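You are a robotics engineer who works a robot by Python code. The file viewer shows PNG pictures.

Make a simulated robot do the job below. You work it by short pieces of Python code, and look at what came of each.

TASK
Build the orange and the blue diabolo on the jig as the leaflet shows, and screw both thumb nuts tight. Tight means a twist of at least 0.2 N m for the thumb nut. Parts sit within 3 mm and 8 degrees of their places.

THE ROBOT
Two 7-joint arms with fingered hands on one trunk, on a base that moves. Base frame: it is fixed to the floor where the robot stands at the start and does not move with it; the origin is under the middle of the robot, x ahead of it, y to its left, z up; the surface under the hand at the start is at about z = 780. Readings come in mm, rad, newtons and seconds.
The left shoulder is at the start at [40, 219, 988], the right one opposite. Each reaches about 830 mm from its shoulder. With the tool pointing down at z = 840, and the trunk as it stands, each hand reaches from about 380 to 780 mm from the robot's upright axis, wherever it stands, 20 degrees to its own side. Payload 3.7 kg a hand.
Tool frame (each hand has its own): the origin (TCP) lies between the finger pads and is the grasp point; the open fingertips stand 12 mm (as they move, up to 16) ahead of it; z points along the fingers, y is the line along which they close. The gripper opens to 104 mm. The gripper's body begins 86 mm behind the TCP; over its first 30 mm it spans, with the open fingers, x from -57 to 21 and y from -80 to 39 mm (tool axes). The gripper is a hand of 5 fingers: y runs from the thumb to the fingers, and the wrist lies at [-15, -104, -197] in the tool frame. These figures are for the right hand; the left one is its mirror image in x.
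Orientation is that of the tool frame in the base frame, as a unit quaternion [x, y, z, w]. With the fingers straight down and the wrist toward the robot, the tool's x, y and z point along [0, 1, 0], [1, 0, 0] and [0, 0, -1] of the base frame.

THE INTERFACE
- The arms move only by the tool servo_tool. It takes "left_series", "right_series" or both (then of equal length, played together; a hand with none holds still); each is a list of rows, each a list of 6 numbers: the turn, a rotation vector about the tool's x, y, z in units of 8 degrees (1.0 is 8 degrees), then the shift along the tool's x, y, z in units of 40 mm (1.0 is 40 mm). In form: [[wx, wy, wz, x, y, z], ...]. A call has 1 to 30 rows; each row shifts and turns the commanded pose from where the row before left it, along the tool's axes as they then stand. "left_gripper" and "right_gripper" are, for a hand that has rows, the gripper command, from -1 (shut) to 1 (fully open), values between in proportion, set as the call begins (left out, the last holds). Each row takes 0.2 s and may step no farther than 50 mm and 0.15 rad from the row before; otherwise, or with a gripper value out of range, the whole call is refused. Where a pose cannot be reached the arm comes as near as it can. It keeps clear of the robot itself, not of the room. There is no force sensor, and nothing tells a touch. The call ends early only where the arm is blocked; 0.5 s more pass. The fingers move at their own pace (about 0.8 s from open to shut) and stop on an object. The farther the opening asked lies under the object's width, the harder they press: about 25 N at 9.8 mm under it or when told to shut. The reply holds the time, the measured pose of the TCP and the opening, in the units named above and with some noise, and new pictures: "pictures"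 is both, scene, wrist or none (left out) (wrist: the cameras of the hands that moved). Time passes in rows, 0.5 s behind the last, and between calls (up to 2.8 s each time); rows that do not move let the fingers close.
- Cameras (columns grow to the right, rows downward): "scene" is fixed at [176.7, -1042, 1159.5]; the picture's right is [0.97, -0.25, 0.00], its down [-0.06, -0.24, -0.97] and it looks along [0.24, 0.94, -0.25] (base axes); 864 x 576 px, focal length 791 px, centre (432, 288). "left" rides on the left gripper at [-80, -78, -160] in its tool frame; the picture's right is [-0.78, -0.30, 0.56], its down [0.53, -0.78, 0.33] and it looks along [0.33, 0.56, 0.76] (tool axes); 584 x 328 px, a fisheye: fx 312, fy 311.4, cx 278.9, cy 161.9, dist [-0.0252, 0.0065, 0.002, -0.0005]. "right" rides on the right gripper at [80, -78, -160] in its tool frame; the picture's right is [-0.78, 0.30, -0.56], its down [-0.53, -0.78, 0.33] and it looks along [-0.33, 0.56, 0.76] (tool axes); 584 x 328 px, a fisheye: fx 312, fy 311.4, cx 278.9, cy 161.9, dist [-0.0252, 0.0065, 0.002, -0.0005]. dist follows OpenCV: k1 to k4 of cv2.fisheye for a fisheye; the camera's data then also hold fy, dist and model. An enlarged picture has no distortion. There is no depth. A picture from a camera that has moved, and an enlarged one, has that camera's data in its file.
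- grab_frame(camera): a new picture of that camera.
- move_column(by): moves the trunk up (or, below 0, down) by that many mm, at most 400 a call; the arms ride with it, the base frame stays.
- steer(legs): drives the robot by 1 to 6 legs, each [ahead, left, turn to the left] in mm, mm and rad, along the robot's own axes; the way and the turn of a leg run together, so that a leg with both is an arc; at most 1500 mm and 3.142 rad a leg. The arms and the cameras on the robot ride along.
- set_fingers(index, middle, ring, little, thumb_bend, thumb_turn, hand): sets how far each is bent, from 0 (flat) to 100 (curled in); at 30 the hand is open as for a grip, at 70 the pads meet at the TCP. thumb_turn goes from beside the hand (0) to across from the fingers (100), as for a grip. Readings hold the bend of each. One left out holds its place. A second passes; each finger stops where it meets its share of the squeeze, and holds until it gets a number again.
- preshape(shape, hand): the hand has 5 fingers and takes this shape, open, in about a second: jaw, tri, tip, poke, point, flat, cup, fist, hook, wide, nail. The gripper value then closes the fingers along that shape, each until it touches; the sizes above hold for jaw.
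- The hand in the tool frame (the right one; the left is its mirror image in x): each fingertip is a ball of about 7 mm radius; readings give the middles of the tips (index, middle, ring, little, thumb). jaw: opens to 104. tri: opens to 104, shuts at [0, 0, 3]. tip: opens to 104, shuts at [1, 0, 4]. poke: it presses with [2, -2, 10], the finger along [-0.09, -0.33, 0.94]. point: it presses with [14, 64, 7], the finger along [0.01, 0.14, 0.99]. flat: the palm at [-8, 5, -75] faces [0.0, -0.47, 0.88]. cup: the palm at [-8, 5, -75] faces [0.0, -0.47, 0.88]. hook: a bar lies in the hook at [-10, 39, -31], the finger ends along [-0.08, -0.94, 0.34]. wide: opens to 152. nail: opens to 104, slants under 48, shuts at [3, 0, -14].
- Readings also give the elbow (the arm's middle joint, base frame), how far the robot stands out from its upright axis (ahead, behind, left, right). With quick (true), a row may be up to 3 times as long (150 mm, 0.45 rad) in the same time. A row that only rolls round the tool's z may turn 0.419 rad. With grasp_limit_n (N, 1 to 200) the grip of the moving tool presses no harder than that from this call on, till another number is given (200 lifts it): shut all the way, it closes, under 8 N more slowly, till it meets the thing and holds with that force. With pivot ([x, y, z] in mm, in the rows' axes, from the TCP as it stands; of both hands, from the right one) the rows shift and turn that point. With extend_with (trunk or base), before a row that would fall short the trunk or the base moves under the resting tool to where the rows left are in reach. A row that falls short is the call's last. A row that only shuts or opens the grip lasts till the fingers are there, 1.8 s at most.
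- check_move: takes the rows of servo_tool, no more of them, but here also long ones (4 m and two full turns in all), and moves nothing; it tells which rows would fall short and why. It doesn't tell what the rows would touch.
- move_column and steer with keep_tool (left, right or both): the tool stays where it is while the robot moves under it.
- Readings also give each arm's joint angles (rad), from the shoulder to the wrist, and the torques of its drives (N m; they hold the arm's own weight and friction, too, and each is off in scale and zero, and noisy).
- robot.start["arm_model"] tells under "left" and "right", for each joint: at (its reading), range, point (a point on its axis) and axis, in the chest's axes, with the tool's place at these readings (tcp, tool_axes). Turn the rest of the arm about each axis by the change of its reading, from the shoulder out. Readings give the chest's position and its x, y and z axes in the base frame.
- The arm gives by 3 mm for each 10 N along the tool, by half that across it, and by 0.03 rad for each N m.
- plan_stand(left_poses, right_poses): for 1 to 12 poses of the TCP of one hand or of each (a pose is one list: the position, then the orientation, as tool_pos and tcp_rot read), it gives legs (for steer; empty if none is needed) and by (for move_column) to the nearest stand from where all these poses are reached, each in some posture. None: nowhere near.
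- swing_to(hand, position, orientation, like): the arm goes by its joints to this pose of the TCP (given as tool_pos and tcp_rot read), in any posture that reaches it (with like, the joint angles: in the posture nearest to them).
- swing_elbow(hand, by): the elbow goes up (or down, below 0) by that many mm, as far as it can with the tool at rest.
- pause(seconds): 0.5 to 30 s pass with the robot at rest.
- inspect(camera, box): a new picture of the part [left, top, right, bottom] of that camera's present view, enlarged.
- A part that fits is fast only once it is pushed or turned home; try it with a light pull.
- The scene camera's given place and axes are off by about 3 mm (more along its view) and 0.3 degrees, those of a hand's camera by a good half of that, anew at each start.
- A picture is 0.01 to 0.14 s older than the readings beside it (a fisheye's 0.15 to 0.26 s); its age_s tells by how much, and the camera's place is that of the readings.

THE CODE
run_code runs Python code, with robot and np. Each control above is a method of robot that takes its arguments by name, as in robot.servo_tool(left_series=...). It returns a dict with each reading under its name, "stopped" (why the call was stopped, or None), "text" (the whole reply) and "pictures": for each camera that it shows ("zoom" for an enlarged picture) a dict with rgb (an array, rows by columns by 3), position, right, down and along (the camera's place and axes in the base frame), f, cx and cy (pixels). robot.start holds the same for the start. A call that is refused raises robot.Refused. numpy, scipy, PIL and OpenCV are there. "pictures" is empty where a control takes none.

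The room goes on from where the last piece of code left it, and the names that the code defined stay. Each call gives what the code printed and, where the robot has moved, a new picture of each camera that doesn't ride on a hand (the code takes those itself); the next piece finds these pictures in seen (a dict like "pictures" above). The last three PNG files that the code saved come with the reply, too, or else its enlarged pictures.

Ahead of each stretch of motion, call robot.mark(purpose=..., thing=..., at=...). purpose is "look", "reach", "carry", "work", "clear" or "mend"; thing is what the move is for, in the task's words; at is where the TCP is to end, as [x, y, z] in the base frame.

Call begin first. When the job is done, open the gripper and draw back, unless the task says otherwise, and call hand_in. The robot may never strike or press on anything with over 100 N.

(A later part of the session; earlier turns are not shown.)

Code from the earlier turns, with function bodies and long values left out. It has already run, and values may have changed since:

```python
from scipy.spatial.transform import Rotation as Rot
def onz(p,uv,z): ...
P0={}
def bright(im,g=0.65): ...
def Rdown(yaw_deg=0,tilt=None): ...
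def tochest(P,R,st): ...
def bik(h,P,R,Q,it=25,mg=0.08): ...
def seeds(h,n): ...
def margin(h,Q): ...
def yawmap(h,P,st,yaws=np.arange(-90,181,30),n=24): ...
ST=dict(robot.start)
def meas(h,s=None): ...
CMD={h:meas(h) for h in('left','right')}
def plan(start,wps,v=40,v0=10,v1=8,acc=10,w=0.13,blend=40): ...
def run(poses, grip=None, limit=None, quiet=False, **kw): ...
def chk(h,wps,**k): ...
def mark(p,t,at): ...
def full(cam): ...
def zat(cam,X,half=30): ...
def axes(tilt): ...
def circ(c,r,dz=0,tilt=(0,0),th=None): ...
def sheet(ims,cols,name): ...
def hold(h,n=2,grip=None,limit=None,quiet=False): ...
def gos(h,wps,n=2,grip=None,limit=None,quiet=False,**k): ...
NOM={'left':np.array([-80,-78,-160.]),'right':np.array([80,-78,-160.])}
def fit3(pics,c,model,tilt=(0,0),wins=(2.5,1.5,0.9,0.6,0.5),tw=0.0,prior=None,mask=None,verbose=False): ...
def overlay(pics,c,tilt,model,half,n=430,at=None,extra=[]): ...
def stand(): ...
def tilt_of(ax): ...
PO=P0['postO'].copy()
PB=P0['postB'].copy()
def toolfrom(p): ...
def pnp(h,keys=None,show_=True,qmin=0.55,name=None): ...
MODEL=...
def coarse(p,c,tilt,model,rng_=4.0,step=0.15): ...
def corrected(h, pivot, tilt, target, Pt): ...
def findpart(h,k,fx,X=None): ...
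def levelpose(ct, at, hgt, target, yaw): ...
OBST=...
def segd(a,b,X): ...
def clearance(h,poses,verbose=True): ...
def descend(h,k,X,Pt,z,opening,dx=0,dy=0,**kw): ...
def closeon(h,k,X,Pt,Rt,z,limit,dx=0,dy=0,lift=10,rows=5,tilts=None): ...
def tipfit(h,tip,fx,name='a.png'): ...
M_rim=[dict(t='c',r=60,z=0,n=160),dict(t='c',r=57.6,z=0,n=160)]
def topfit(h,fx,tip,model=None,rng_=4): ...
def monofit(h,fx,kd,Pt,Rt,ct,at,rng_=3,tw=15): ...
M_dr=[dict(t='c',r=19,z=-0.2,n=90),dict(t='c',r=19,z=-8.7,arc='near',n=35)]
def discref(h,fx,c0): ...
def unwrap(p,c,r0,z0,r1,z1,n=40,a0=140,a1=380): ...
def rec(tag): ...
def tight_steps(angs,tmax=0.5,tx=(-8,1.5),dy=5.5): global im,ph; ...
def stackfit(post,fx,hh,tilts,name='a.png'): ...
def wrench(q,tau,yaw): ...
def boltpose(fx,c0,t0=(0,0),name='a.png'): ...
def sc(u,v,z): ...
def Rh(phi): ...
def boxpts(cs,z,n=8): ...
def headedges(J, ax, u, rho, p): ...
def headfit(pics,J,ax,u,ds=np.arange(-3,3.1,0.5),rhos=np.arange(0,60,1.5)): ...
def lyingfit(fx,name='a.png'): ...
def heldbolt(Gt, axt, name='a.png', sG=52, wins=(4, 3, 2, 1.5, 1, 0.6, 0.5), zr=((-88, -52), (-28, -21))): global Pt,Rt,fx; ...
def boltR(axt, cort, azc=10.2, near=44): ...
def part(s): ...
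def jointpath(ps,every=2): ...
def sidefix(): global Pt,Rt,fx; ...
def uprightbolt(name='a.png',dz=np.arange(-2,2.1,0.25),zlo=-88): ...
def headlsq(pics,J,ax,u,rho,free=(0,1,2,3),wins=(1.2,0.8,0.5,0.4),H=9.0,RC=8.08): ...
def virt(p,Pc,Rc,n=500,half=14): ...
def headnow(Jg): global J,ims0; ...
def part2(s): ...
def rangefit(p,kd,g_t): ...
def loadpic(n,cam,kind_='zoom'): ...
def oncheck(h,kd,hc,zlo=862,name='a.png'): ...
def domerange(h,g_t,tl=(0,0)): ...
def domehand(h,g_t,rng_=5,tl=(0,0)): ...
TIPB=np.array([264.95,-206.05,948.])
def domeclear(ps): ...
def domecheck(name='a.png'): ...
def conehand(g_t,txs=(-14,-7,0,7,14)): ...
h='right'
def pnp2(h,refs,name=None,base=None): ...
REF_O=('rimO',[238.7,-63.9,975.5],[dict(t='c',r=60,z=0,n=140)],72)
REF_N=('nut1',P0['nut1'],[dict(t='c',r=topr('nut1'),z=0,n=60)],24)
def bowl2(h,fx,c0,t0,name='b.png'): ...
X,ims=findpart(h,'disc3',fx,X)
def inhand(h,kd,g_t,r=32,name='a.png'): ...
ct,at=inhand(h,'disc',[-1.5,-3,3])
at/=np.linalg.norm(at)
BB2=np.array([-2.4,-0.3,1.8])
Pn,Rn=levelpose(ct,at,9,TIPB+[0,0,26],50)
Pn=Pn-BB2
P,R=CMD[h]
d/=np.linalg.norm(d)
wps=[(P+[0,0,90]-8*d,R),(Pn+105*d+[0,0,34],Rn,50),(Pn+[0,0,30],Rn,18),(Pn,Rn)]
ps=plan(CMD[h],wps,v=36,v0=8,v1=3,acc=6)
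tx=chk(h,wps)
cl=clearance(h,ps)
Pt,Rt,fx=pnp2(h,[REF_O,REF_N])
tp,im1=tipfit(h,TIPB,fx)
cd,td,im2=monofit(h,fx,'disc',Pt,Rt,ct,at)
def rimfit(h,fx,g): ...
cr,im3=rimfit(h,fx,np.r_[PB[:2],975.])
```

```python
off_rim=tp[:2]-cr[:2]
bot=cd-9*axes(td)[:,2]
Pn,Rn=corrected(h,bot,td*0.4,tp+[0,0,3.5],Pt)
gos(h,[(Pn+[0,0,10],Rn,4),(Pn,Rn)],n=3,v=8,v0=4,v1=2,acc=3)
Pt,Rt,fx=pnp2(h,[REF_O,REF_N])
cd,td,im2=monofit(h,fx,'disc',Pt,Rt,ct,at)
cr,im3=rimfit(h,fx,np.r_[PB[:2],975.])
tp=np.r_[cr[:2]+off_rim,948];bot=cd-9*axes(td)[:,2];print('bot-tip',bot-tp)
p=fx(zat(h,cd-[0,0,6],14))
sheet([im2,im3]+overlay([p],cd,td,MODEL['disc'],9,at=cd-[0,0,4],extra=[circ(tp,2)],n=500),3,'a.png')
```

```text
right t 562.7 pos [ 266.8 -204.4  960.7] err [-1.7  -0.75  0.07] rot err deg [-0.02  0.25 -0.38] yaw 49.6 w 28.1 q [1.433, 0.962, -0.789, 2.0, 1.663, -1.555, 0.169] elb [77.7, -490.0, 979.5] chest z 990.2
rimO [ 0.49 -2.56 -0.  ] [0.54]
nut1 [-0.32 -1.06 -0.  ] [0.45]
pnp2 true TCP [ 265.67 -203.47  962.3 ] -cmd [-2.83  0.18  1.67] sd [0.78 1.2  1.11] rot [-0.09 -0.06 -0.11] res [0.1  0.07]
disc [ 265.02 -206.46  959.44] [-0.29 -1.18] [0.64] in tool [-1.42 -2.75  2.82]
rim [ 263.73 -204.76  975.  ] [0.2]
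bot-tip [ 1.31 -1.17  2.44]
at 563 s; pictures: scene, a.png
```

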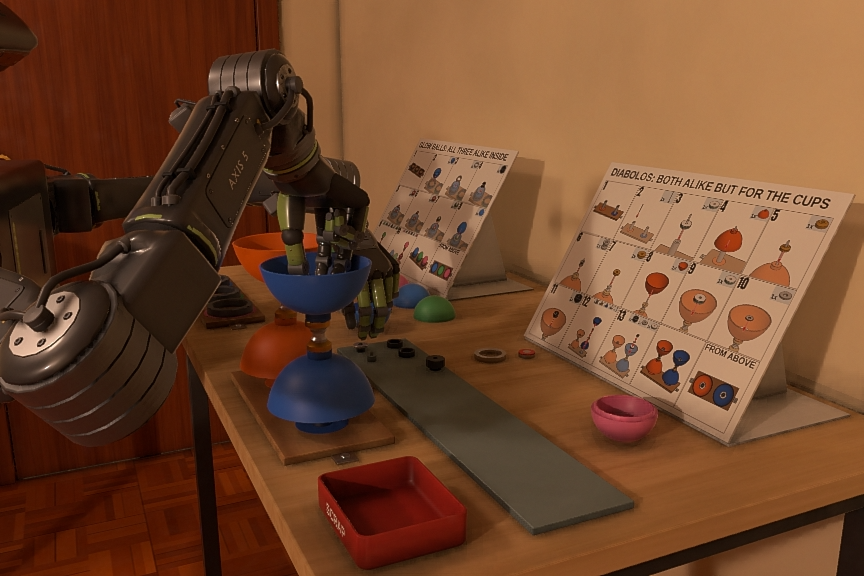

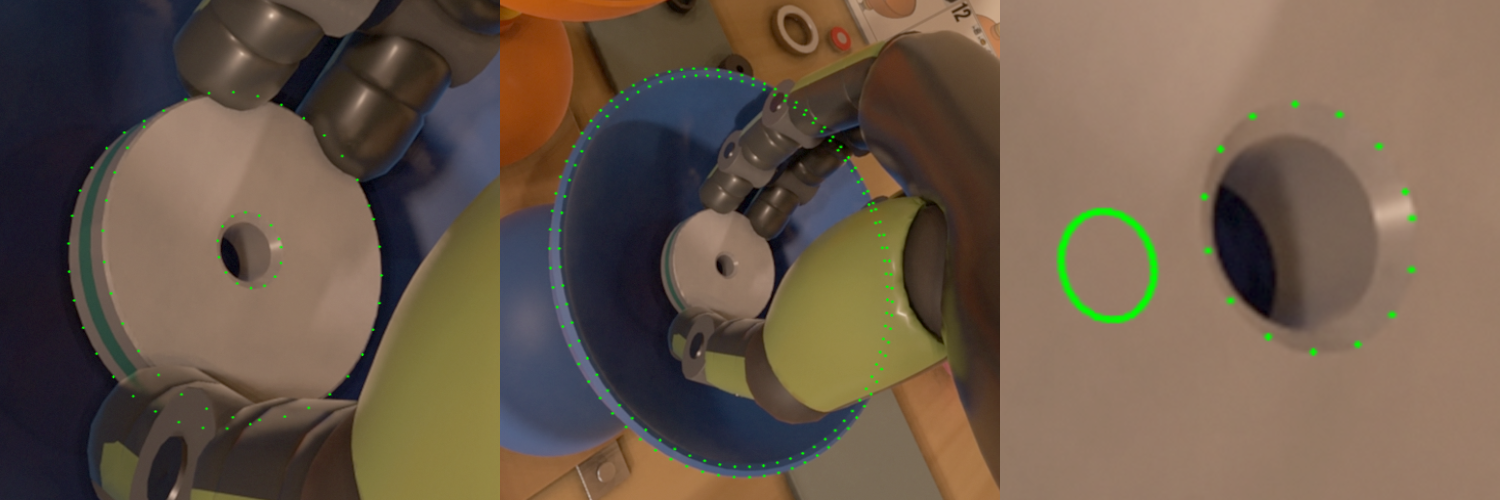

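```python
P,R=CMD[h];Pn=P+[-1.0,1.15,0]
ps=[(Pn,R),(Pn-[0,0,0.5],R)]+plan((Pn-[0,0,0.5],R),[(Pn-[0,0,8.8],R)],v=3,v0=2,v1=3,acc=1)
run({h:ps+[ps[-1]]})
Pt,Rt,fx=pnp2(h,[REF_O])
cd,td,im2=monofit(h,fx,'disc',Pt,Rt,ct,at)
cr,im3=rimfit(h,fx,np.r_[PB[:2],975.])
tp=np.r_[cr[:2]+off_rim,948];bot=cd-9*axes(td)[:,2];print('bot-tip',bot-tp)
p=fx(zat(h,cd-[0,0,6],14))
sheet([im2,im3]+overlay([p],cd,td,MODEL['disc'],9,at=cd-[0,0,4],extra=[circ(tp,2)],n=500),3,'a.png')
```

```text
right t 564.2 pos [ 266.3 -202.5  952.7] err [-1.2  -0.    0.87] rot err deg [-0.02  0.25 -0.38] yaw 49.6 w 27.4 q [1.414, 0.967, -0.792, 2.018, 1.653, -1.538, 0.176] elb [80.9, -490.3, 976.2] chest z 990.2
rimO [ 0.3 -2.6 -0. ] [0.46]
pnp2 true TCP [ 264.86 -200.08  954.41] -cmd [-2.64  2.42  2.58] sd [1.02 1.39 1.34] rot [0.06 0.   0.05] res [0.08]
disc [ 264.4  -203.26  951.53] [-0.16 -1.35] [0.52] in tool [-1.7  -2.78  2.83]
rim [ 264.1 -203.   975. ] [0.25]
bot-tip [ 0.34  0.28 -5.46]
at 564 s; pictures: scene, a.png
```

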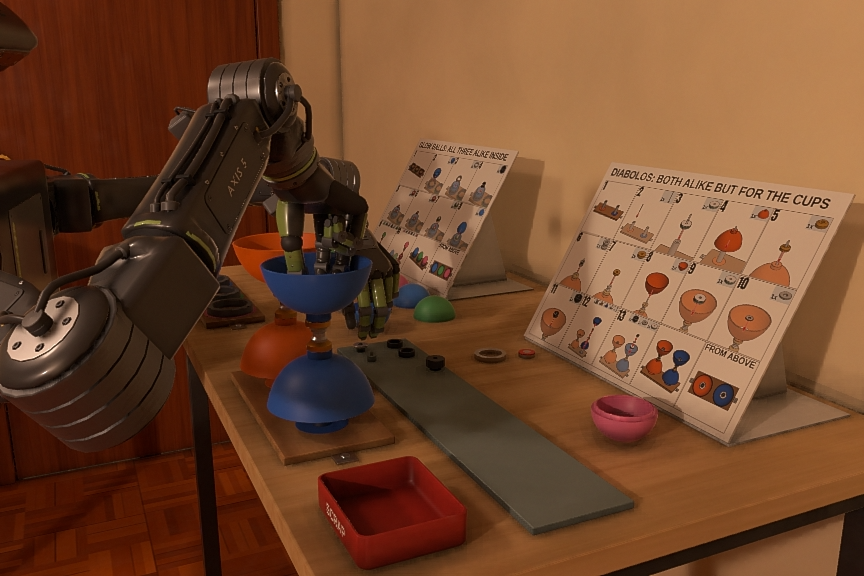

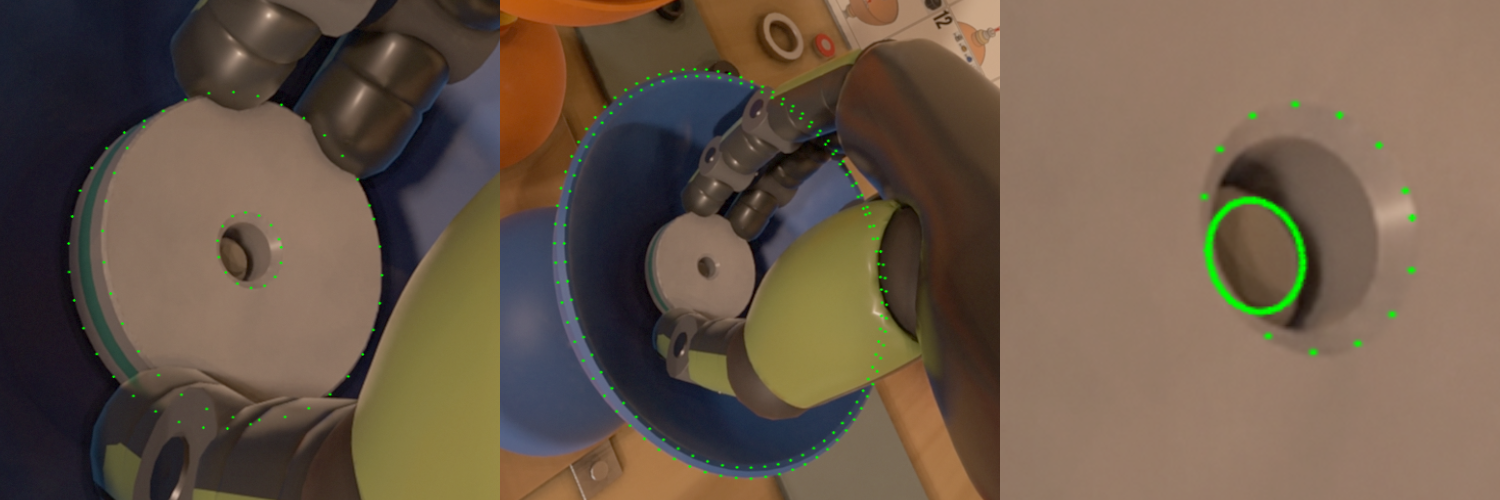

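```python
print(robot.start['arm_model']['right']['range'])
N=P0['nut1']
def postures(h,P,yaw,st=None,n=60):
    st=stand() if st is None else st;R=Rdown(yaw);p,r=tochest(P,R,st)
    Q,e,pts=bik(h,np.array([p]*n),np.array([r]*n),seeds(h,n));sg=1 if h=='right' else -1
    Rz=Rot.from_euler('z',st[2],degrees=True).as_matrix();out=[]
    for q,ee,pt in zip(Q,e,pts):
        if ee>0.01 or q[5]>0.2: continue
        pt=pt@Rz.T+[st[0],st[1],987+st[3]];W=P+R@[-15*sg,-104,-197];C=P+R@NOM[h]
        parts={'upper':(pt[1],pt[3],50),'elbow':(pt[3],pt[3],65),'fore':(pt[3],W,48),'base':(W,P+R@[-15*sg,-45,-118],42),'stalk':(W,C,15),'cam':(C,C,24)}
        w=min((segd(a,b,X)-rr,n_,o) for n_,(a,b,rr) in parts.items() for o,X in OBST.items())
        out.append((round(w[0]),w[1],w[2],pt[3].round(),round(float(margin(h,q[None])[0]),2),q.round(2)))
    return sorted(out,key=lambda x:-x[0])
for y in (0,30,50,70,90,110,130):
    o=postures('right',np.r_[N[:2],802],y);print(y,len(o),o[:1],o[len(o)//2:len(o)//2+1])
```

```text
[[-1.15192, 2.96706], [-0.40143, 2.56563], [-2.56563, 2.56563], [0.03491, 2.51327], [-2.86234, 2.86234], [-2.00713, 2.00713], [-3.00197, 3.00197]]
0 38 [(-29, 'fore', 'bowlB', array([ 190., -337.,  992.]), 0.67, array([ 1.57,  0.38, -1.55,  1.52,  0.97, -1.34,  1.2 ]))] [(-44, 'fore', 'bowlB', array([ 181., -309.,  893.]), 0.4, array([ 1.21,  0.28, -1.02,  1.52,  0.62, -1.61,  0.94]))]
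30 38 [(-22, 'fore', 'bowlB', array([ 178., -366., 1009.]), 0.88, array([ 1.64,  0.48, -1.65,  1.48,  1.29, -0.97,  0.6 ]))] [(-44, 'fore', 'boltB', array([ 166., -303.,  852.]), 0.49, array([ 1.06,  0.25, -0.71,  1.48,  0.73, -1.51,  0.24]))]
50 40 [(-16, 'fore', 'bowlB', array([ 177., -365., 1028.]), 0.79, array([ 1.71,  0.47, -1.77,  1.36,  1.72, -0.82,  0.  ]))] [(-45, 'fore', 'bowlB', array([ 165., -277.,  840.]), 0.43, array([ 1.02,  0.15, -0.5 ,  1.36,  0.81, -1.57, -0.25]))]
70 30 [(8, 'fore', 'bowlB', array([ 177., -312., 1098.]), 0.08, array([ 1.97,  0.28, -2.34,  1.17,  2.78, -0.71, -0.95]))] [(-46, 'fore', 'bowlB', array([ 175., -268.,  859.]), 0.38, array([ 1.08,  0.12, -0.46,  1.17,  0.99, -1.63, -0.64]))]
90 33 [(-3, 'fore', 'bowlB', array([ 194., -307., 1041.]), 0.31, array([ 1.76,  0.27, -1.99,  0.9 ,  2.55, -1.11, -1.21]))] [(-45, 'fore', 'bowlB', array([ 195., -302.,  940.]), 0.55, array([ 1.37,  0.25, -1.05,  0.9 ,  1.66, -1.45, -0.99]))]
110 32 [(-16, 'elbow', 'bowlB', array([ 204., -239., 1023.]), 0.08, array([ 1.7 ,  0.05, -2.14,  0.47,  2.78, -1.48, -1.65]))] [(-53, 'elbow', 'bowlB', array([ 204., -239.,  968.]), 0.32, array([ 1.46,  0.05, -1.  ,  0.47,  1.67, -1.69, -1.49]))]
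130 0 [] []
at 564 s; pictures: none, as the robot has not moved
```

```python
ys=np.arange(-150,61,10)
m,Q=yawmap('left',np.r_[PB[:2],953],stand(),ys);print('left postB',list(zip(ys.tolist(),m.round(2).tolist())))
m,Q=yawmap('left',np.r_[N[:2],802],stand(),ys);print('left nut',list(zip(ys.tolist(),m.round(2).tolist())))
for y in (-90,-72,-50,-30,-10):
    o=postures('left',np.r_[N[:2],802],y);print(y,len(o),o[len(o)//2:len(o)//2+1])
print(ST['left_joint angles'],ST['left_elbow'],CMD['left'][0],meas('left')[0],ST['chest position'])
```

```text
left postB [(-150, 0.0), (-140, 0.0), (-130, 0.08), (-120, 0.2), (-110, 0.26), (-100, 0.33), (-90, 0.32), (-80, 0.4), (-70, 0.41), (-60, 0.4), (-50, 0.35), (-40, 0.35), (-30, 0.31), (-20, 0.27), (-10, 0.2), (0, 0.15), (10, 0.0), (20, 0.0), (30, 0.0), (40, 0.0), (50, 0.0), (60, 0.0)]
left nut [(-150, 0.0), (-140, 0.0), (-130, 0.0), (-120, 0.0), (-110, 0.0), (-100, 0.34), (-90, 0.44), (-80, 0.54), (-70, 0.6), (-60, 0.58), (-50, 0.64), (-40, 0.64), (-30, 0.62), (-20, 0.6), (-10, 0.55), (0, 0.51), (10, 0.45), (20, 0.4), (30, 0.26), (40, 0.22), (50, 0.17), (60, 0.0)]
-90 27 [(57, 'cam', 'bowlO', array([193., 155., 916.]), 0.29, array([ 1.28, -0.11, -0.53,  0.72,  1.08, -1.59, -1.01]))]
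-72 36 [(26, 'cam', 'bowlO', array([196., 215., 918.]), 0.5, array([ 1.3 ,  0.1 , -0.96,  1.01,  1.32, -1.32, -0.51]))]
-50 36 [(5, 'cam', 'bowlO', array([197., 248., 943.]), 0.62, array([ 1.4 ,  0.21, -1.24,  1.23,  1.25, -1.14,  0.09]))]
-30 36 [(12, 'cam', 'bowlO', array([190., 225., 900.]), 0.54, array([ 1.25,  0.13, -1.03,  1.33,  0.82, -1.37,  0.46]))]
-10 32 [(-6, 'fore', 'bowlO', array([191., 205., 900.]), 0.47, array([ 1.25,  0.07, -1.05,  1.34,  0.62, -1.52,  0.83]))]
[1.559, 0.639, -1.45, 1.628, 1.751, -1.065, -0.309] [153.8, 371.6, 989.7] [349.67  35.87 825.2 ] [349.3  36.1 825.1] [-152.0, -20.9, 990.2]
at 564 s; pictures: none, as the robot has not moved
```

```python
PtL,RtL,fxL=pnp('left');XW,ims=findpart('left','wash1',fxL);sheet(ims,2,'a.png')
P,R=CMD['right'];P1=P-2.5*R[:,1]
for Pk,yk in (([140,-500,960],10),([130,-520,950],0),([150,-480,980],0)):
    wps=[(P1,R),(P1+[0,0,58],R,16),(np.array(Pk,float),Rdown(yk))]
    print(Pk,yk,chk('right',wps)[:24]);clearance('right',plan(CMD['right'],wps))
```

```text
pnp ['wash1'] true TCP [349.66  34.97 825.51] -cmd [-0.02 -0.9   0.31] sd [0.95 0.51 1.72] rot [-0.01 -0.   -0.  ] res 0.007903683763061053
wash1 two-view [349.7   35.83 799.22] [0.94 0.28] [0.8, 0.56, 0.13] hand only [349.77  35.82 799.2 ] [0.78] vs map [ 0.1  -0.04]
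[140, -500, 960] 10 every row is in reach
ri
clearance [(('base', 'bowlB'), 61), (('base', 'boltB'), 96), (('base', 'bowlO'), 120), (('fore', 'bowlB'), 124)] elbow [-226. -533. 1032.] q [ 1.33  2.01 -0.85  1.97  1.95 -1.35 -0.1 ]
[130, -520, 950] 0 every row is in reach
ri
clearance [(('base', 'bowlB'), 61), (('base', 'boltB'), 95), (('base', 'bowlO'), 120), (('fore', 'bowlB'), 124)] elbow [-245. -525. 1034.] q [ 1.35  2.07 -0.9   2.01  1.87 -1.3   0.03]
[150, -480, 980] 0 every row is in reach
ri
clearance [(('base', 'bowlB'), 60), (('base', 'boltB'), 95), (('base', 'bowlO'), 120), (('fore', 'bowlB'), 124)] elbow [-199. -544. 1022.] q [ 1.39  1.9  -0.76  2.04  1.79 -1.48  0.23]
at 564 s; pictures: scene, a.png
```

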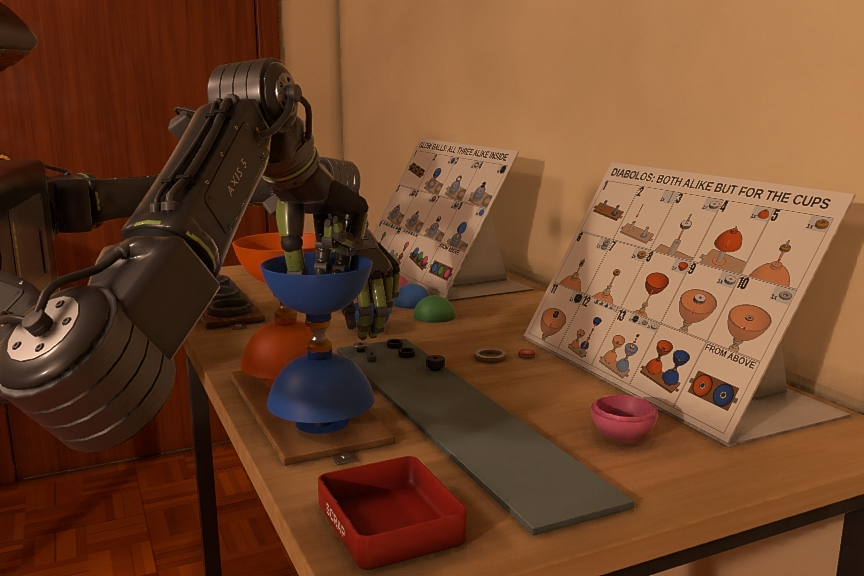

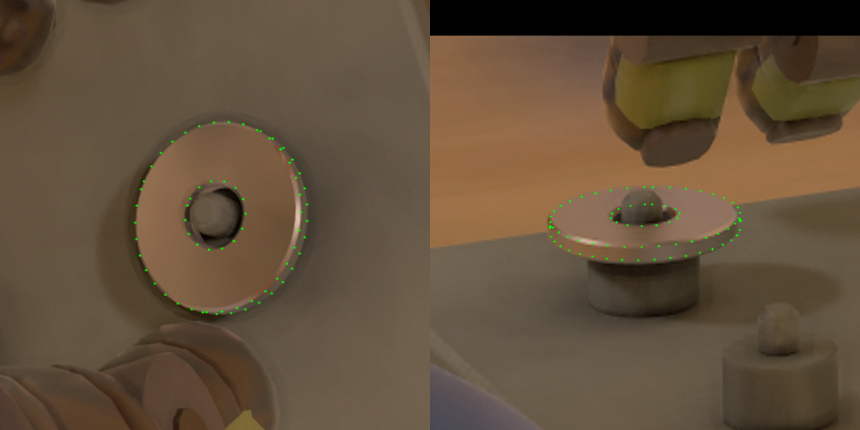

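```python
P,R=CMD['right'];P1=P-2.5*R[:,1];Pk=np.array([150,-490,978.])
mark('clear','blue white disc (upper)',Pk)
ps=[(P-1.2*R[:,1],R),(P1,R),(P1,R)]+plan((P1,R),[(P1+[0,0,58],R,16),(Pk,Rdown(10))],v=38,v0=8,v1=6,acc=7)
run({'right':ps},{'right':43})
h='left'
mark('reach','blue washer',np.r_[XW[:2],800.5])
Pt,Rt,fx=pnp(h);XW,ims=findpart(h,'wash1',fx)
X,Pt,Rt=descend(h,'wash1',XW,Pt,800.2,31,dy=1.2,n=3)
```

```text
right t 568.9 pos [ 145.9 -489.9  978.5] err [-4.1  0.1  0.5] rot err deg [-0.07 -0.09 -0.43] yaw 9.6 w 43.8 q [1.379, 1.925, -0.787, 1.974, 1.902, -1.442, -0.005] elb [-206.1, -542.5, 1026.3] chest z 993.5
pnp ['wash1'] true TCP [349.26  34.56 825.52] -cmd [-0.41 -1.31  0.32] sd [0.95 0.5  1.72] rot [-0.01 -0.   -0.  ] res 0.0113534614886035
wash1 two-view [349.72  35.82 799.22] [0.98 0.43] [0.84, 0.55, 0.21] hand only [349.8   35.82 799.2 ] [0.79] vs map [ 0.13 -0.05]
left t 571.6 pos [349.2  37.2 800.2] err [-1.38  1.22  0.32] rot err deg [-0.02  0.11 -0.17] yaw -72.2 w 30.7 q [1.506, 0.644, -1.463, 1.625, 1.719, -1.025, -0.33] elb [149.5, 373.3, 977.3] chest z 993.5
pnp ['wash1'] true TCP [350.38  35.71 800.45] -cmd [-0.2  -0.27  0.57] sd [1.03 0.54 1.65] rot [-0. -0.  0.] res 0.007098773670655589
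wash1 two-view [349.71  35.71 799.26] [1.45 0.23] [0.75, 0.19, 0.25] hand only [349.82  35.7  799.2 ] [0.71] vs map [ 0.15 -0.17]
in tool [-0.54 -0.16  1.25] [[-8.6, 21.6, 4.4], [9.0, 22.9, 3.9], [24.7, -7.0, -54.9], [36.1, -8.0, -62.4], [0.4, -24.4, 2.4]]
at 572 s; pictures: scene, b.png
```

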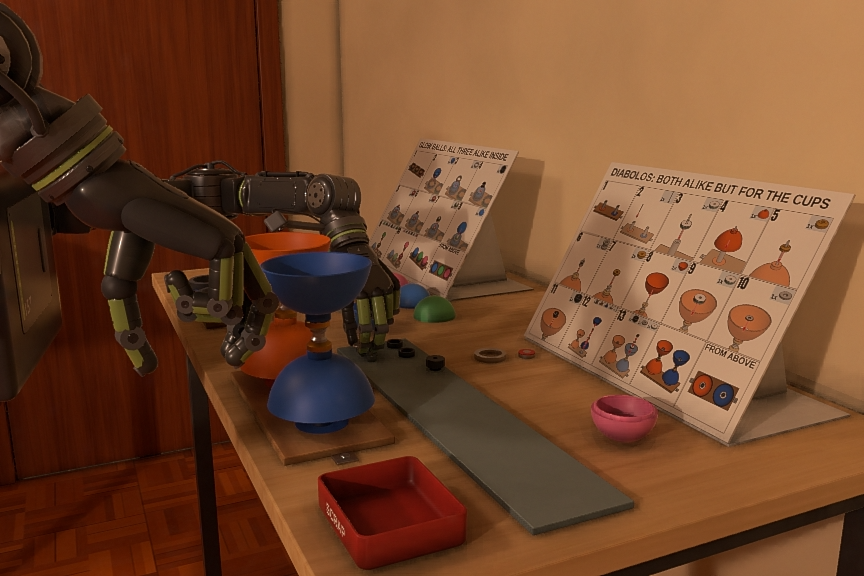

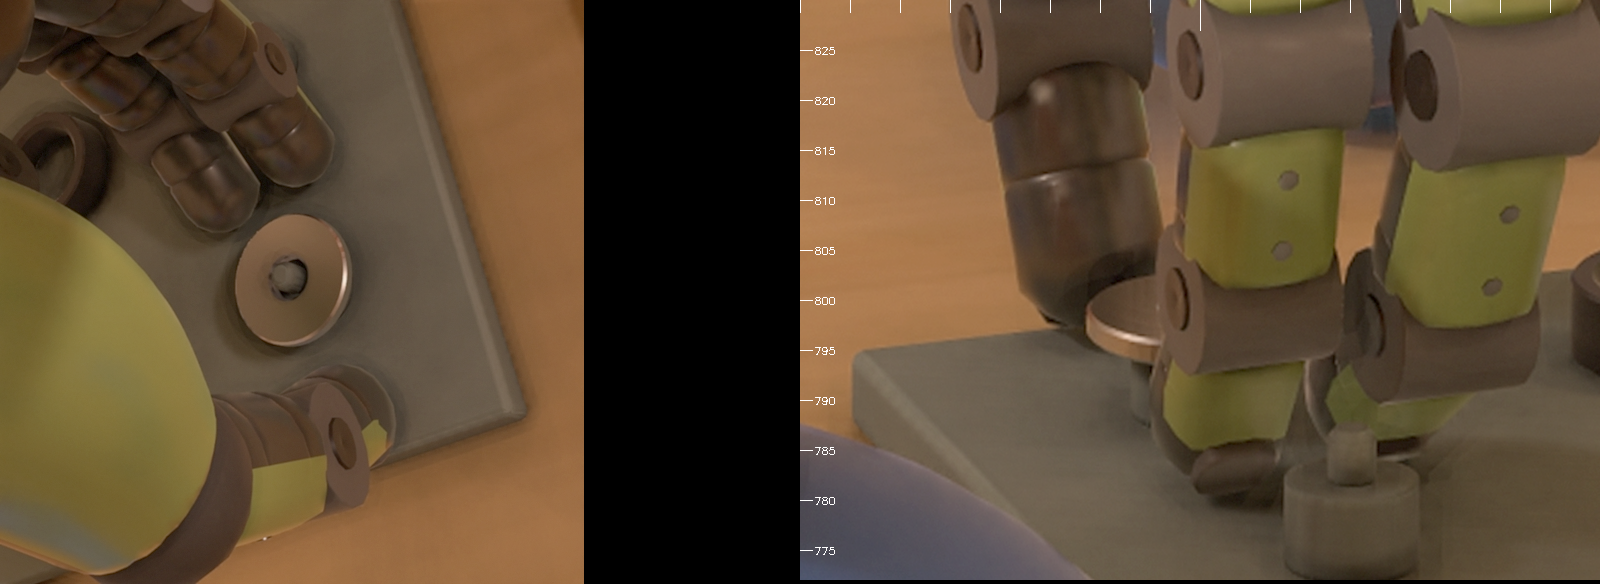

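```python
mark('carry','blue washer',TIPB+[0,0,0])
ct,at=closeon(h,'wash1',X,Pt,Rt,800.6,6,dx=0.3,dy=1.5,lift=12,rows=5)
ct2,at2=inhand(h,'wash',ct,r=22,name='b.png')
```

```text
left t 573.1 pos [349.5  36.5 800.9] err [-1.27  1.86  0.87] rot err deg [ 0.11  0.02 -0.17] yaw -72.2 w 13.9 q [1.508, 0.639, -1.463, 1.621, 1.717, -1.025, -0.328] elb [150.1, 372.2, 979.3] chest z 993.5
[[-8.7, 15.2, 4.2], [7.6, 13.9, 4.1], [25.2, -6.9, -60.7], [35.1, -7.9, -65.6], [0.3, -15.6, 1.8]]
left t 574.6 pos [351.9  34.5 812.4] err [ 1.13 -0.14  0.37] rot err deg [ 0.11  0.02 -0.17] yaw -72.2 w 15.2 q [1.524, 0.634, -1.45, 1.614, 1.73, -1.045, -0.325] elb [152.0, 369.7, 982.8] chest z 993.5
[[-8.7, 15.2, 4.2], [8.7, 13.7, 3.9], [25.8, -4.0, -66.1], [36.7, -5.4, -69.5], [-0.5, -15.2, 3.5]]
pnp [] true TCP [351.49  34.6  811.91] -cmd [ 0.71 -0.04 -0.12] sd [2. 2. 2.] rot [0. 0. 0.] res None
wash1 [350.56  33.81 810.82] [2.8  5.92] [0.58, 0.32, 0.27] in tool [-1.12  0.47  1.09] axis in tool [4.81 4.42]
in hand [1.11 2.92 6.48] [-2.7   0.79] [0.57]
at 575 s; pictures: scene, a.png, b.png
```

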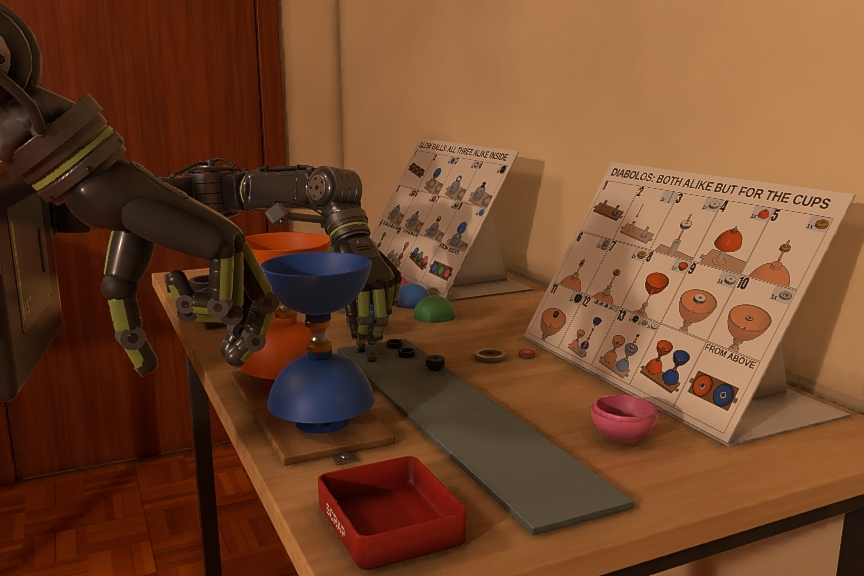

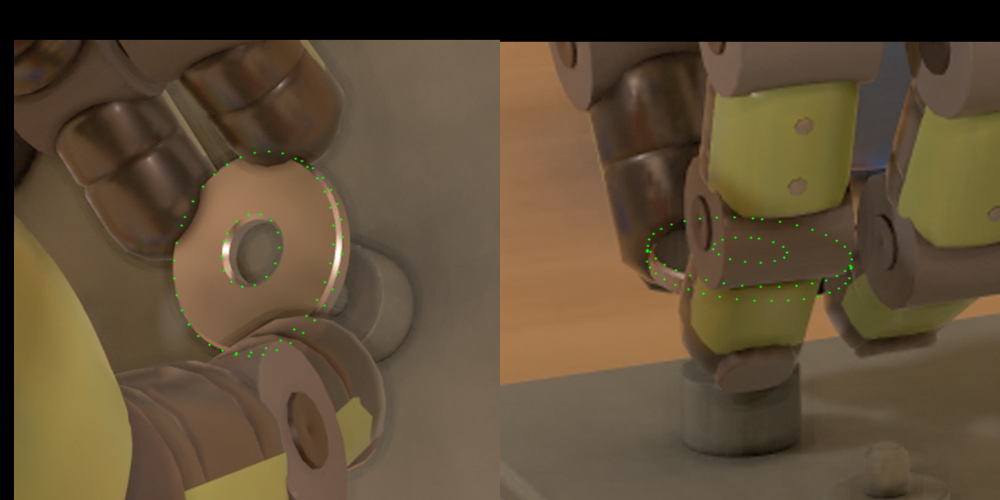

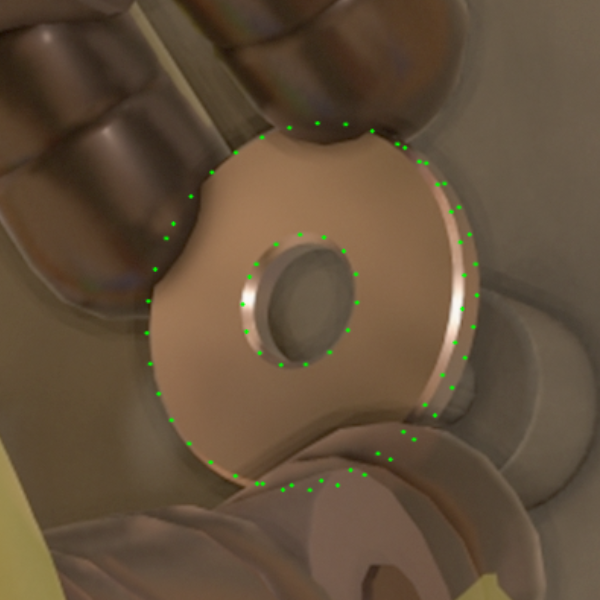

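```python
ct=np.array([-0.9,0.6,1.5]);at=np.array([0,0,-1.])
BL=np.array([0.7,-1.1,1.1])
Pn,Rn=levelpose(ct,at,2,TIPB+[0,0,22],-55);Pn=Pn-BL;P,R=CMD[h]
wps=[(P+[0,0,150],R,70),(np.array([335,-40,1018.]),Rdown(-66),50),(Pn+[0,0,42],Rn,25),(Pn,Rn)]
ps=plan(CMD[h],wps,v=38,v0=8,v1=3,acc=6);print(np.array([[np.linalg.norm(p[:2]-PO[:2]),np.linalg.norm((p-PB)[:2]),p[2]] for p,r in ps]).round().T)
tx=chk(h,wps);print(tx[:200]);cl=clearance(h,ps);assert tx.startswith('every') and cl>10
gos(h,wps,n=3,v=38,v0=8,v1=3,acc=6)
Pt,Rt,fx=pnp2(h,[REF_O])
tp,im1=topfit(h,fx,TIPB)
cd,td,im2=monofit(h,fx,'wash',Pt,Rt,ct,at)
print('bot-tip',cd-2*axes(td)[:,2]-tp)
sheet([im1,im2,bright(full(h)['rgb'])],3,'a.png')
```

```text
[[ 149.  149.  149.  149.  149.  145.  133.  115.   95.   82.   80.   94.  113.  133.  142.  142.  142.  142.]
 [ 256.  256.  256.  256.  255.  250.  234.  208.  176.  141.  105.   70.   39.   14.    2.    2.    2.    2.]
 [ 820.  833.  851.  876.  906.  941.  973.  997. 1011. 1017. 1016. 1016. 1015. 1013.  998.  984.  975.  972.]]
every row is in reach
left fingertips at the last pose, as now bent (base frame): [[266.0, -221.0, 969.0], [280.0, -210.0, 969.0], [283.0, -186.0, 1039.0], [292.0, -179.0, 1043.0], [256.0, -192.0, 970
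clearance [(('cam', 'bowlO'), 65), (('base', 'bowlB'), 74), (('stalk', 'bowlO'), 74), (('base', 'bowlO'), 79)] elbow [ 173.  177. 1127.] q [ 2.   -0.   -1.5   1.44  1.65 -1.13  0.58]
left t 578.9 pos [ 266.4 -204.9  971.5] err [ 1.76 -0.96 -0.9 ] rot err deg [-0.03  0.11 -0.2 ] yaw -55.2 w 14.1 q [2.0, 0.002, -1.499, 1.44, 1.656, -1.129, 0.572] elb [174.9, 177.0, 1128.4] chest z 993.4
Traceback (most recent call last):
  File "code266", line 8, in <module>
    Pt,Rt,fx=pnp2(h,[REF_O])
             ~~~~^^^^^^^^^^^
  File "code250", line 6, in pnp2
    u,s=coarse(p,X,(0,0),mod,5,0.25)
        ~~~~~~^^^^^^^^^^^^^^^^^^^^^^
  File "code73", line 7, in coarse
    gx,gy=grads(p);uv=proj(p,model_pts(p,c,tilt,model));tn=proj(p,model_pts(p,c,tilt,model,1))-uv;tn/=np.linalg.norm(tn,axis=1)[:,None]+1e-12;nr=np.c_[tn[:,1],-tn[:,0]]
          ~~~~~^^^
  File "code73", line 3, in grads
    if '_gx' not in p:
       ^^^^^^^^^^^^^^
TypeError: argument of type 'NoneType' is not iterable
at 579 s; pictures: scene
```

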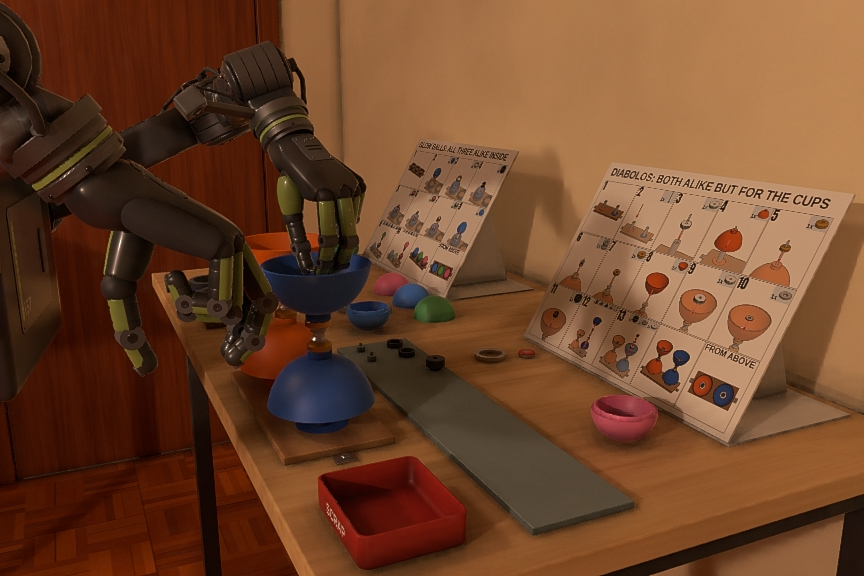

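```python
Pt,Rt,fx=pnp(h)
tp,im1=topfit(h,fx,TIPB)
cd,td,im2=monofit(h,fx,'wash',Pt,Rt,ct,at)
cD,pD=discref(h,fx,np.r_[tp[:2],936.])
cr,im3=rimfit(h,fx,np.r_[PB[:2],975.])
print('bot-tip',cd-2*axes(td)[:,2]-tp)
sheet([im1,im2,overlay([pD],cD,(0,0),M_dr,28,n=500)[0],im3],2,'a.png')
```

```text
pnp [] true TCP [ 265.95 -204.76  971.82] -cmd [ 1.31 -0.82 -0.58] sd [2. 2. 2.] rot [0. 0. 0.] res None
tip [ 264.46 -204.07  948.  ] [0.69]
wash [ 265.14 -205.64  970.32] [0.08 1.14] [0.53] in tool [-1.16  0.26  1.5 ]
disc [ 264.77 -203.87  936.  ] [0.54]
rim [ 264.41 -202.88  975.  ] [0.28]
bot-tip [ 0.64 -1.56 20.32]
at 579 s; pictures: a.png
```

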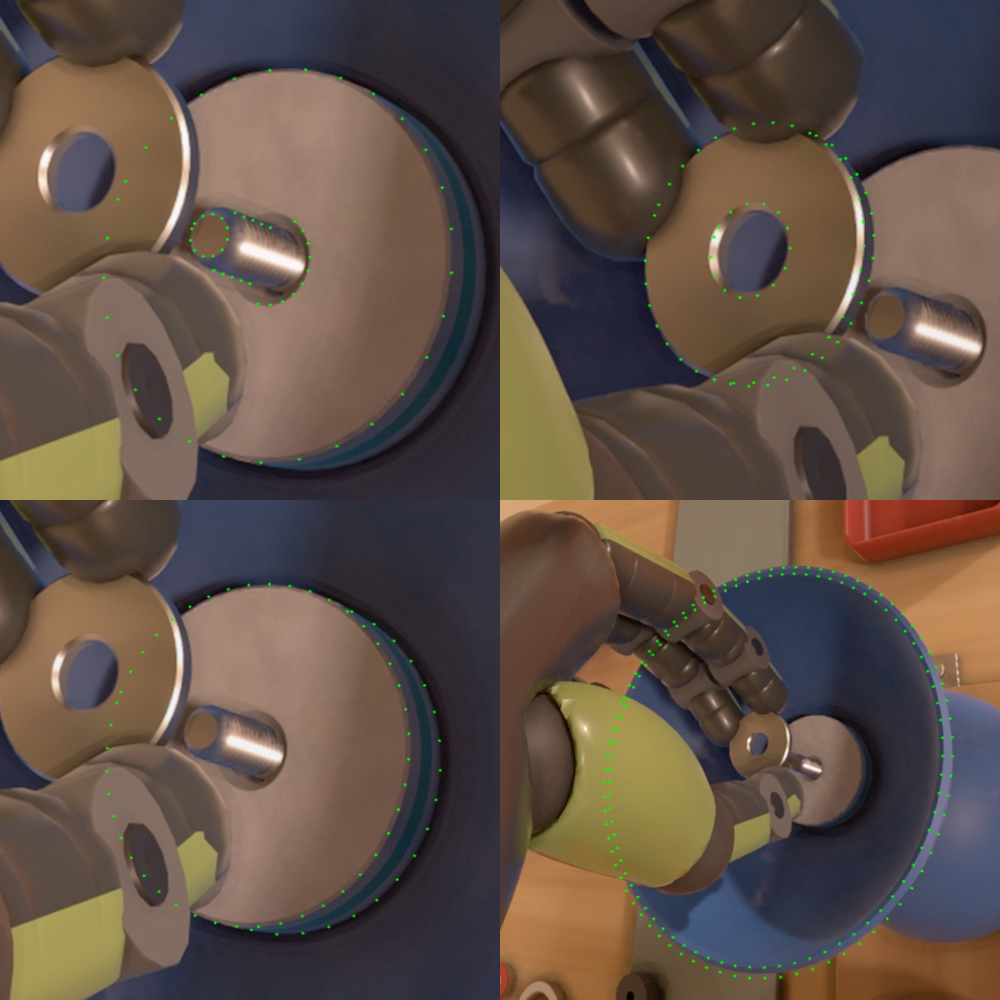

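```python
off_d=tp[:2]-cD[:2];P,R=CMD[h];Pn=P+[-0.5,1.5,-18.5]
gos(h,[(Pn+[0,0,9],R,4),(Pn,R)],n=3,v=7,v0=4,v1=2,acc=3)
Pt,Rt,fx=pnp(h)
cd,td,im2=monofit(h,fx,'wash',Pt,Rt,ct,at)
cD,pD=discref(h,fx,np.r_[tp[:2],936.]);tp=np.r_[cD[:2]+off_d,948]
print('bot-tip',cd-2*axes(td)[:,2]-tp)
p=fx(zat(h,cd,14))
sheet([im2,overlay([pD],cD,(0,0),M_dr,28,n=500)[0]]+overlay([p],cd,td,MODEL['wash'],8,at=cd-[0,0,2],extra=[circ(tp,2)],n=500),3,'a.png')
```

```text
left t 580.6 pos [ 265.  -203.   954.4] err [ 0.86 -0.56  0.5 ] rot err deg [-0.03  0.11 -0.2 ] yaw -55.2 w 14.1 q [1.976, 0.016, -1.518, 1.485, 1.621, -1.105, 0.602] elb [178.4, 183.2, 1116.8] chest z 993.4
pnp [] true TCP [ 264.9  -202.56  954.2 ] -cmd [ 0.76 -0.12  0.3 ] sd [2. 2. 2.] rot [0. 0. 0.] res None
wash [ 264.07 -203.29  952.7 ] [-0.01  0.98] [0.52] in tool [-1.1   0.12  1.5 ]
disc [ 264.62 -204.3   936.  ] [0.54]
bot-tip [-0.27  1.21  2.7 ]
at 581 s; pictures: scene, a.png
```

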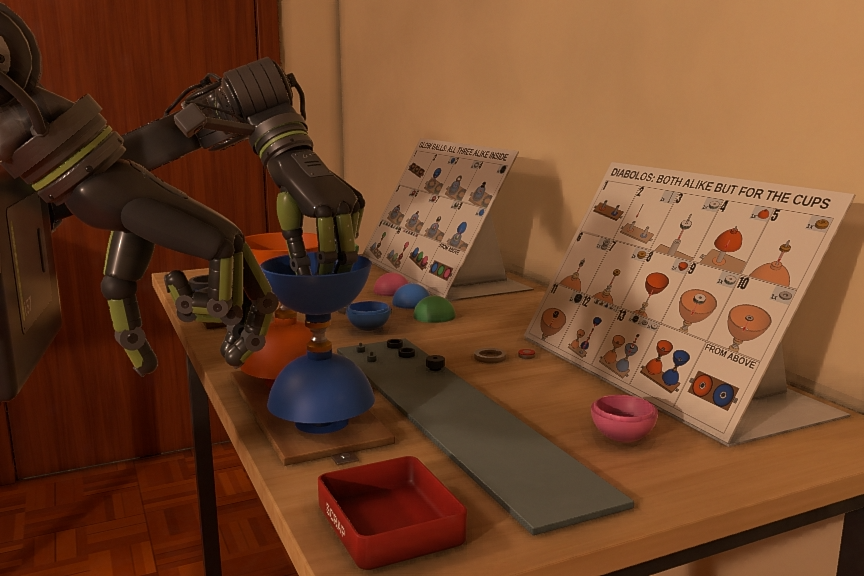

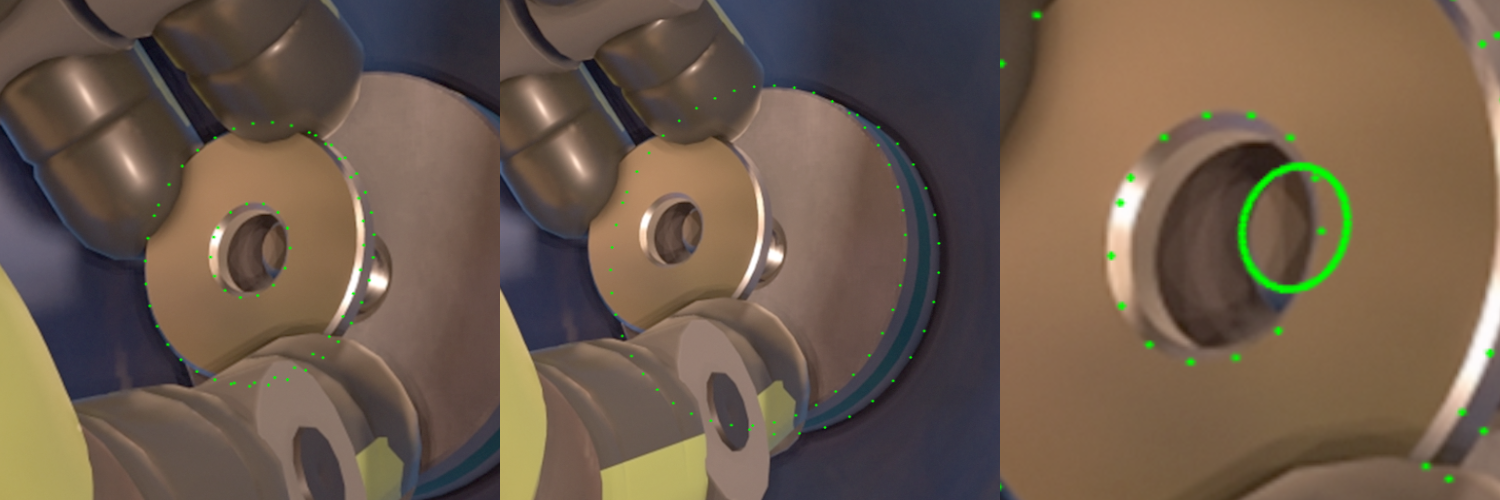

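```python
P,R=CMD[h];Pn=P+[0.1,-1.0,0]
ps=[(Pn-[0,0,0.3],R)]+plan((Pn-[0,0,0.3],R),[(Pn-[0,0,6.8],R)],v=2.5,v0=1.5,v1=2.5,acc=1)
run({h:ps+[ps[-1]]})
Pt,Rt,fx=pnp(h)
cd,td,im2=monofit(h,fx,'wash',Pt,Rt,ct,at)
cD,pD=discref(h,fx,np.r_[tp[:2],936.]);tp=np.r_[cD[:2]+off_d,948]
print('bot-tip',cd-2*axes(td)[:,2]-tp)
p=fx(zat(h,cd,14))
sheet([im2]+overlay([p],cd,td,MODEL['wash'],8,at=cd-[0,0,0],extra=[circ(tp,2)],n=500),3,'a.png')
P,R=CMD[h];N=P0['nut1']
for y in (-85,-92):
    Rn=Rdown(y);Pn=np.r_[N[:2],830]
    wps=[(P+[0,0,62],R,18),(Pn+[-15,-12,160],Rn,60),(Pn,Rn),(Pn-[0,0,28],Rn)]
    print(chk(h,wps)[:24]);clearance(h,plan(CMD[h],wps))
```

```text
left t 581.9 pos [ 265.9 -203.8  947. ] err [ 1.66 -0.36 -0.1 ] rot err deg [-0.03  0.11 -0.34] yaw -55.3 w 14.1 q [1.963, 0.012, -1.529, 1.491, 1.606, -1.094, 0.611] elb [179.3, 181.0, 1114.6] chest z 993.4
pnp [] true TCP [ 265.25 -203.9   946.73] -cmd [ 1.   -0.46 -0.37] sd [2. 2. 2.] rot [0. 0. 0.] res None
wash [ 264.73 -204.64  945.24] [0.15 4.55] [0.46] in tool [-0.84  0.31  1.5 ]
disc [ 263.71 -203.67  936.  ] [0.42]
bot-tip [ 1.17 -0.77 -4.76]
every row is in reach
le
clearance [(('cam', 'bowlO'), 47), (('stalk', 'bowlO'), 56), (('base', 'bowlB'), 58), (('base', 'bowlO'), 63)] elbow [202. 211. 977.] q [ 1.5   0.11 -1.38  0.81  1.87 -1.22 -0.86]
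every row is in reach
le
clearance [(('base', 'bowlB'), 58), (('cam', 'bowlO'), 60), (('base', 'bowlO'), 63), (('stalk', 'bowlO'), 69)] elbow [203. 190. 978.] q [ 1.51  0.04 -1.35  0.67  1.91 -1.31 -1.05]
at 582 s; pictures: scene, a.png
```

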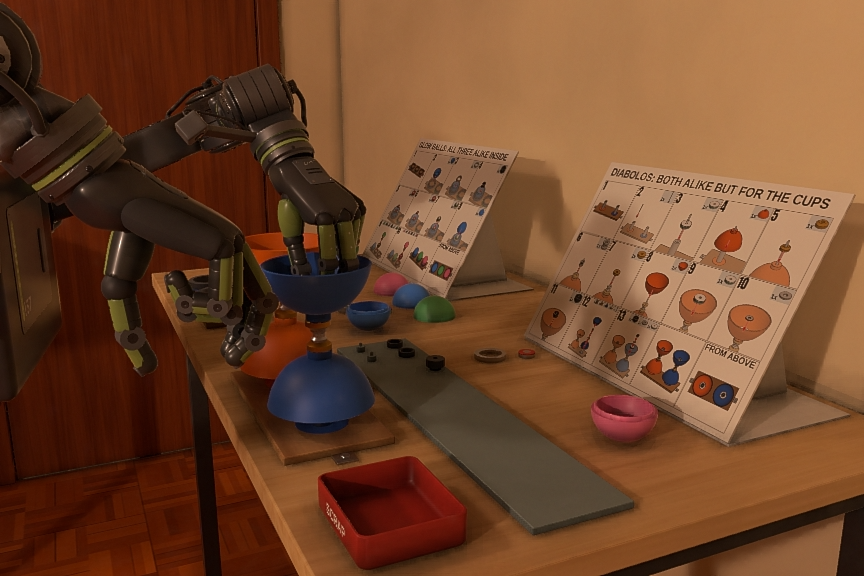

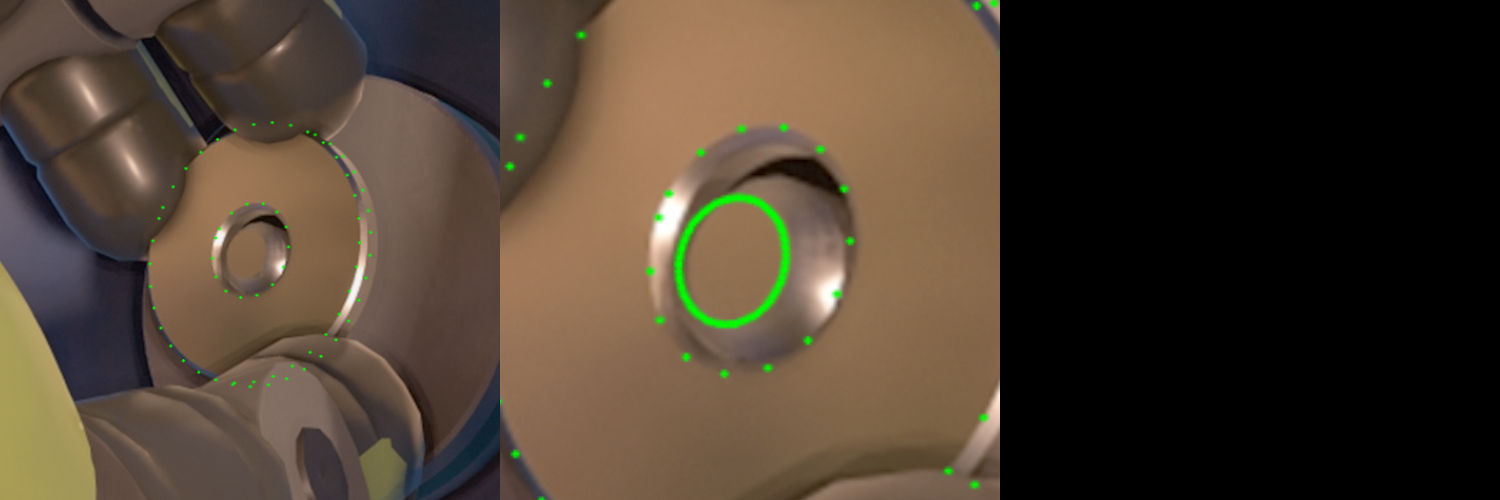

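```python
mark('clear','blue washer',CMD[h][0]+[0,0,60])
hold(h,1,grip=29)
p=zat(h,np.r_[PB[:2],940],26);imw=bright(p['rgb'])
P,R=CMD[h];Rn=Rdown(-85);Pn=np.r_[N[:2],829]
mark('reach','blue thumb nut',np.r_[N[:2],802])
wps=[(P+[0,0,62],R,18),(Pn+[-15,-12,160],Rn,60),(Pn,Rn)]
ps=plan(CMD[h],wps,v=38,v0=8,v1=3,acc=7);print(np.array([[np.linalg.norm(p[:2]-PO[:2]),np.linalg.norm((p-PB)[:2]),p[2]] for p,r in ps]).round().T)
sheet([imw],1,'a.png')
```

```text
left t 583.2 pos [ 265.9 -203.6  947.2] err [ 1.66 -0.16  0.1 ] rot err deg [-0.03  0.11 -0.2 ] yaw -55.2 w 28.7 q [1.963, 0.012, -1.529, 1.491, 1.607, -1.094, 0.611] elb [179.3, 181.0, 1114.6] chest z 993.4
[[ 142.  142.  142.  136.  126.  125.  134.  151.  171.  184.  188.  191.  193.  195.  196.  196.]
 [   3.    3.    3.   15.   48.   85.  121.  157.  188.  206.  211.  215.  218.  220.  221.  221.]
 [ 955.  969.  990. 1007. 1004. 1001.  997.  993.  976.  945.  910.  880.  857.  841.  832.  829.]]
at 583 s; pictures: scene, a.png
```

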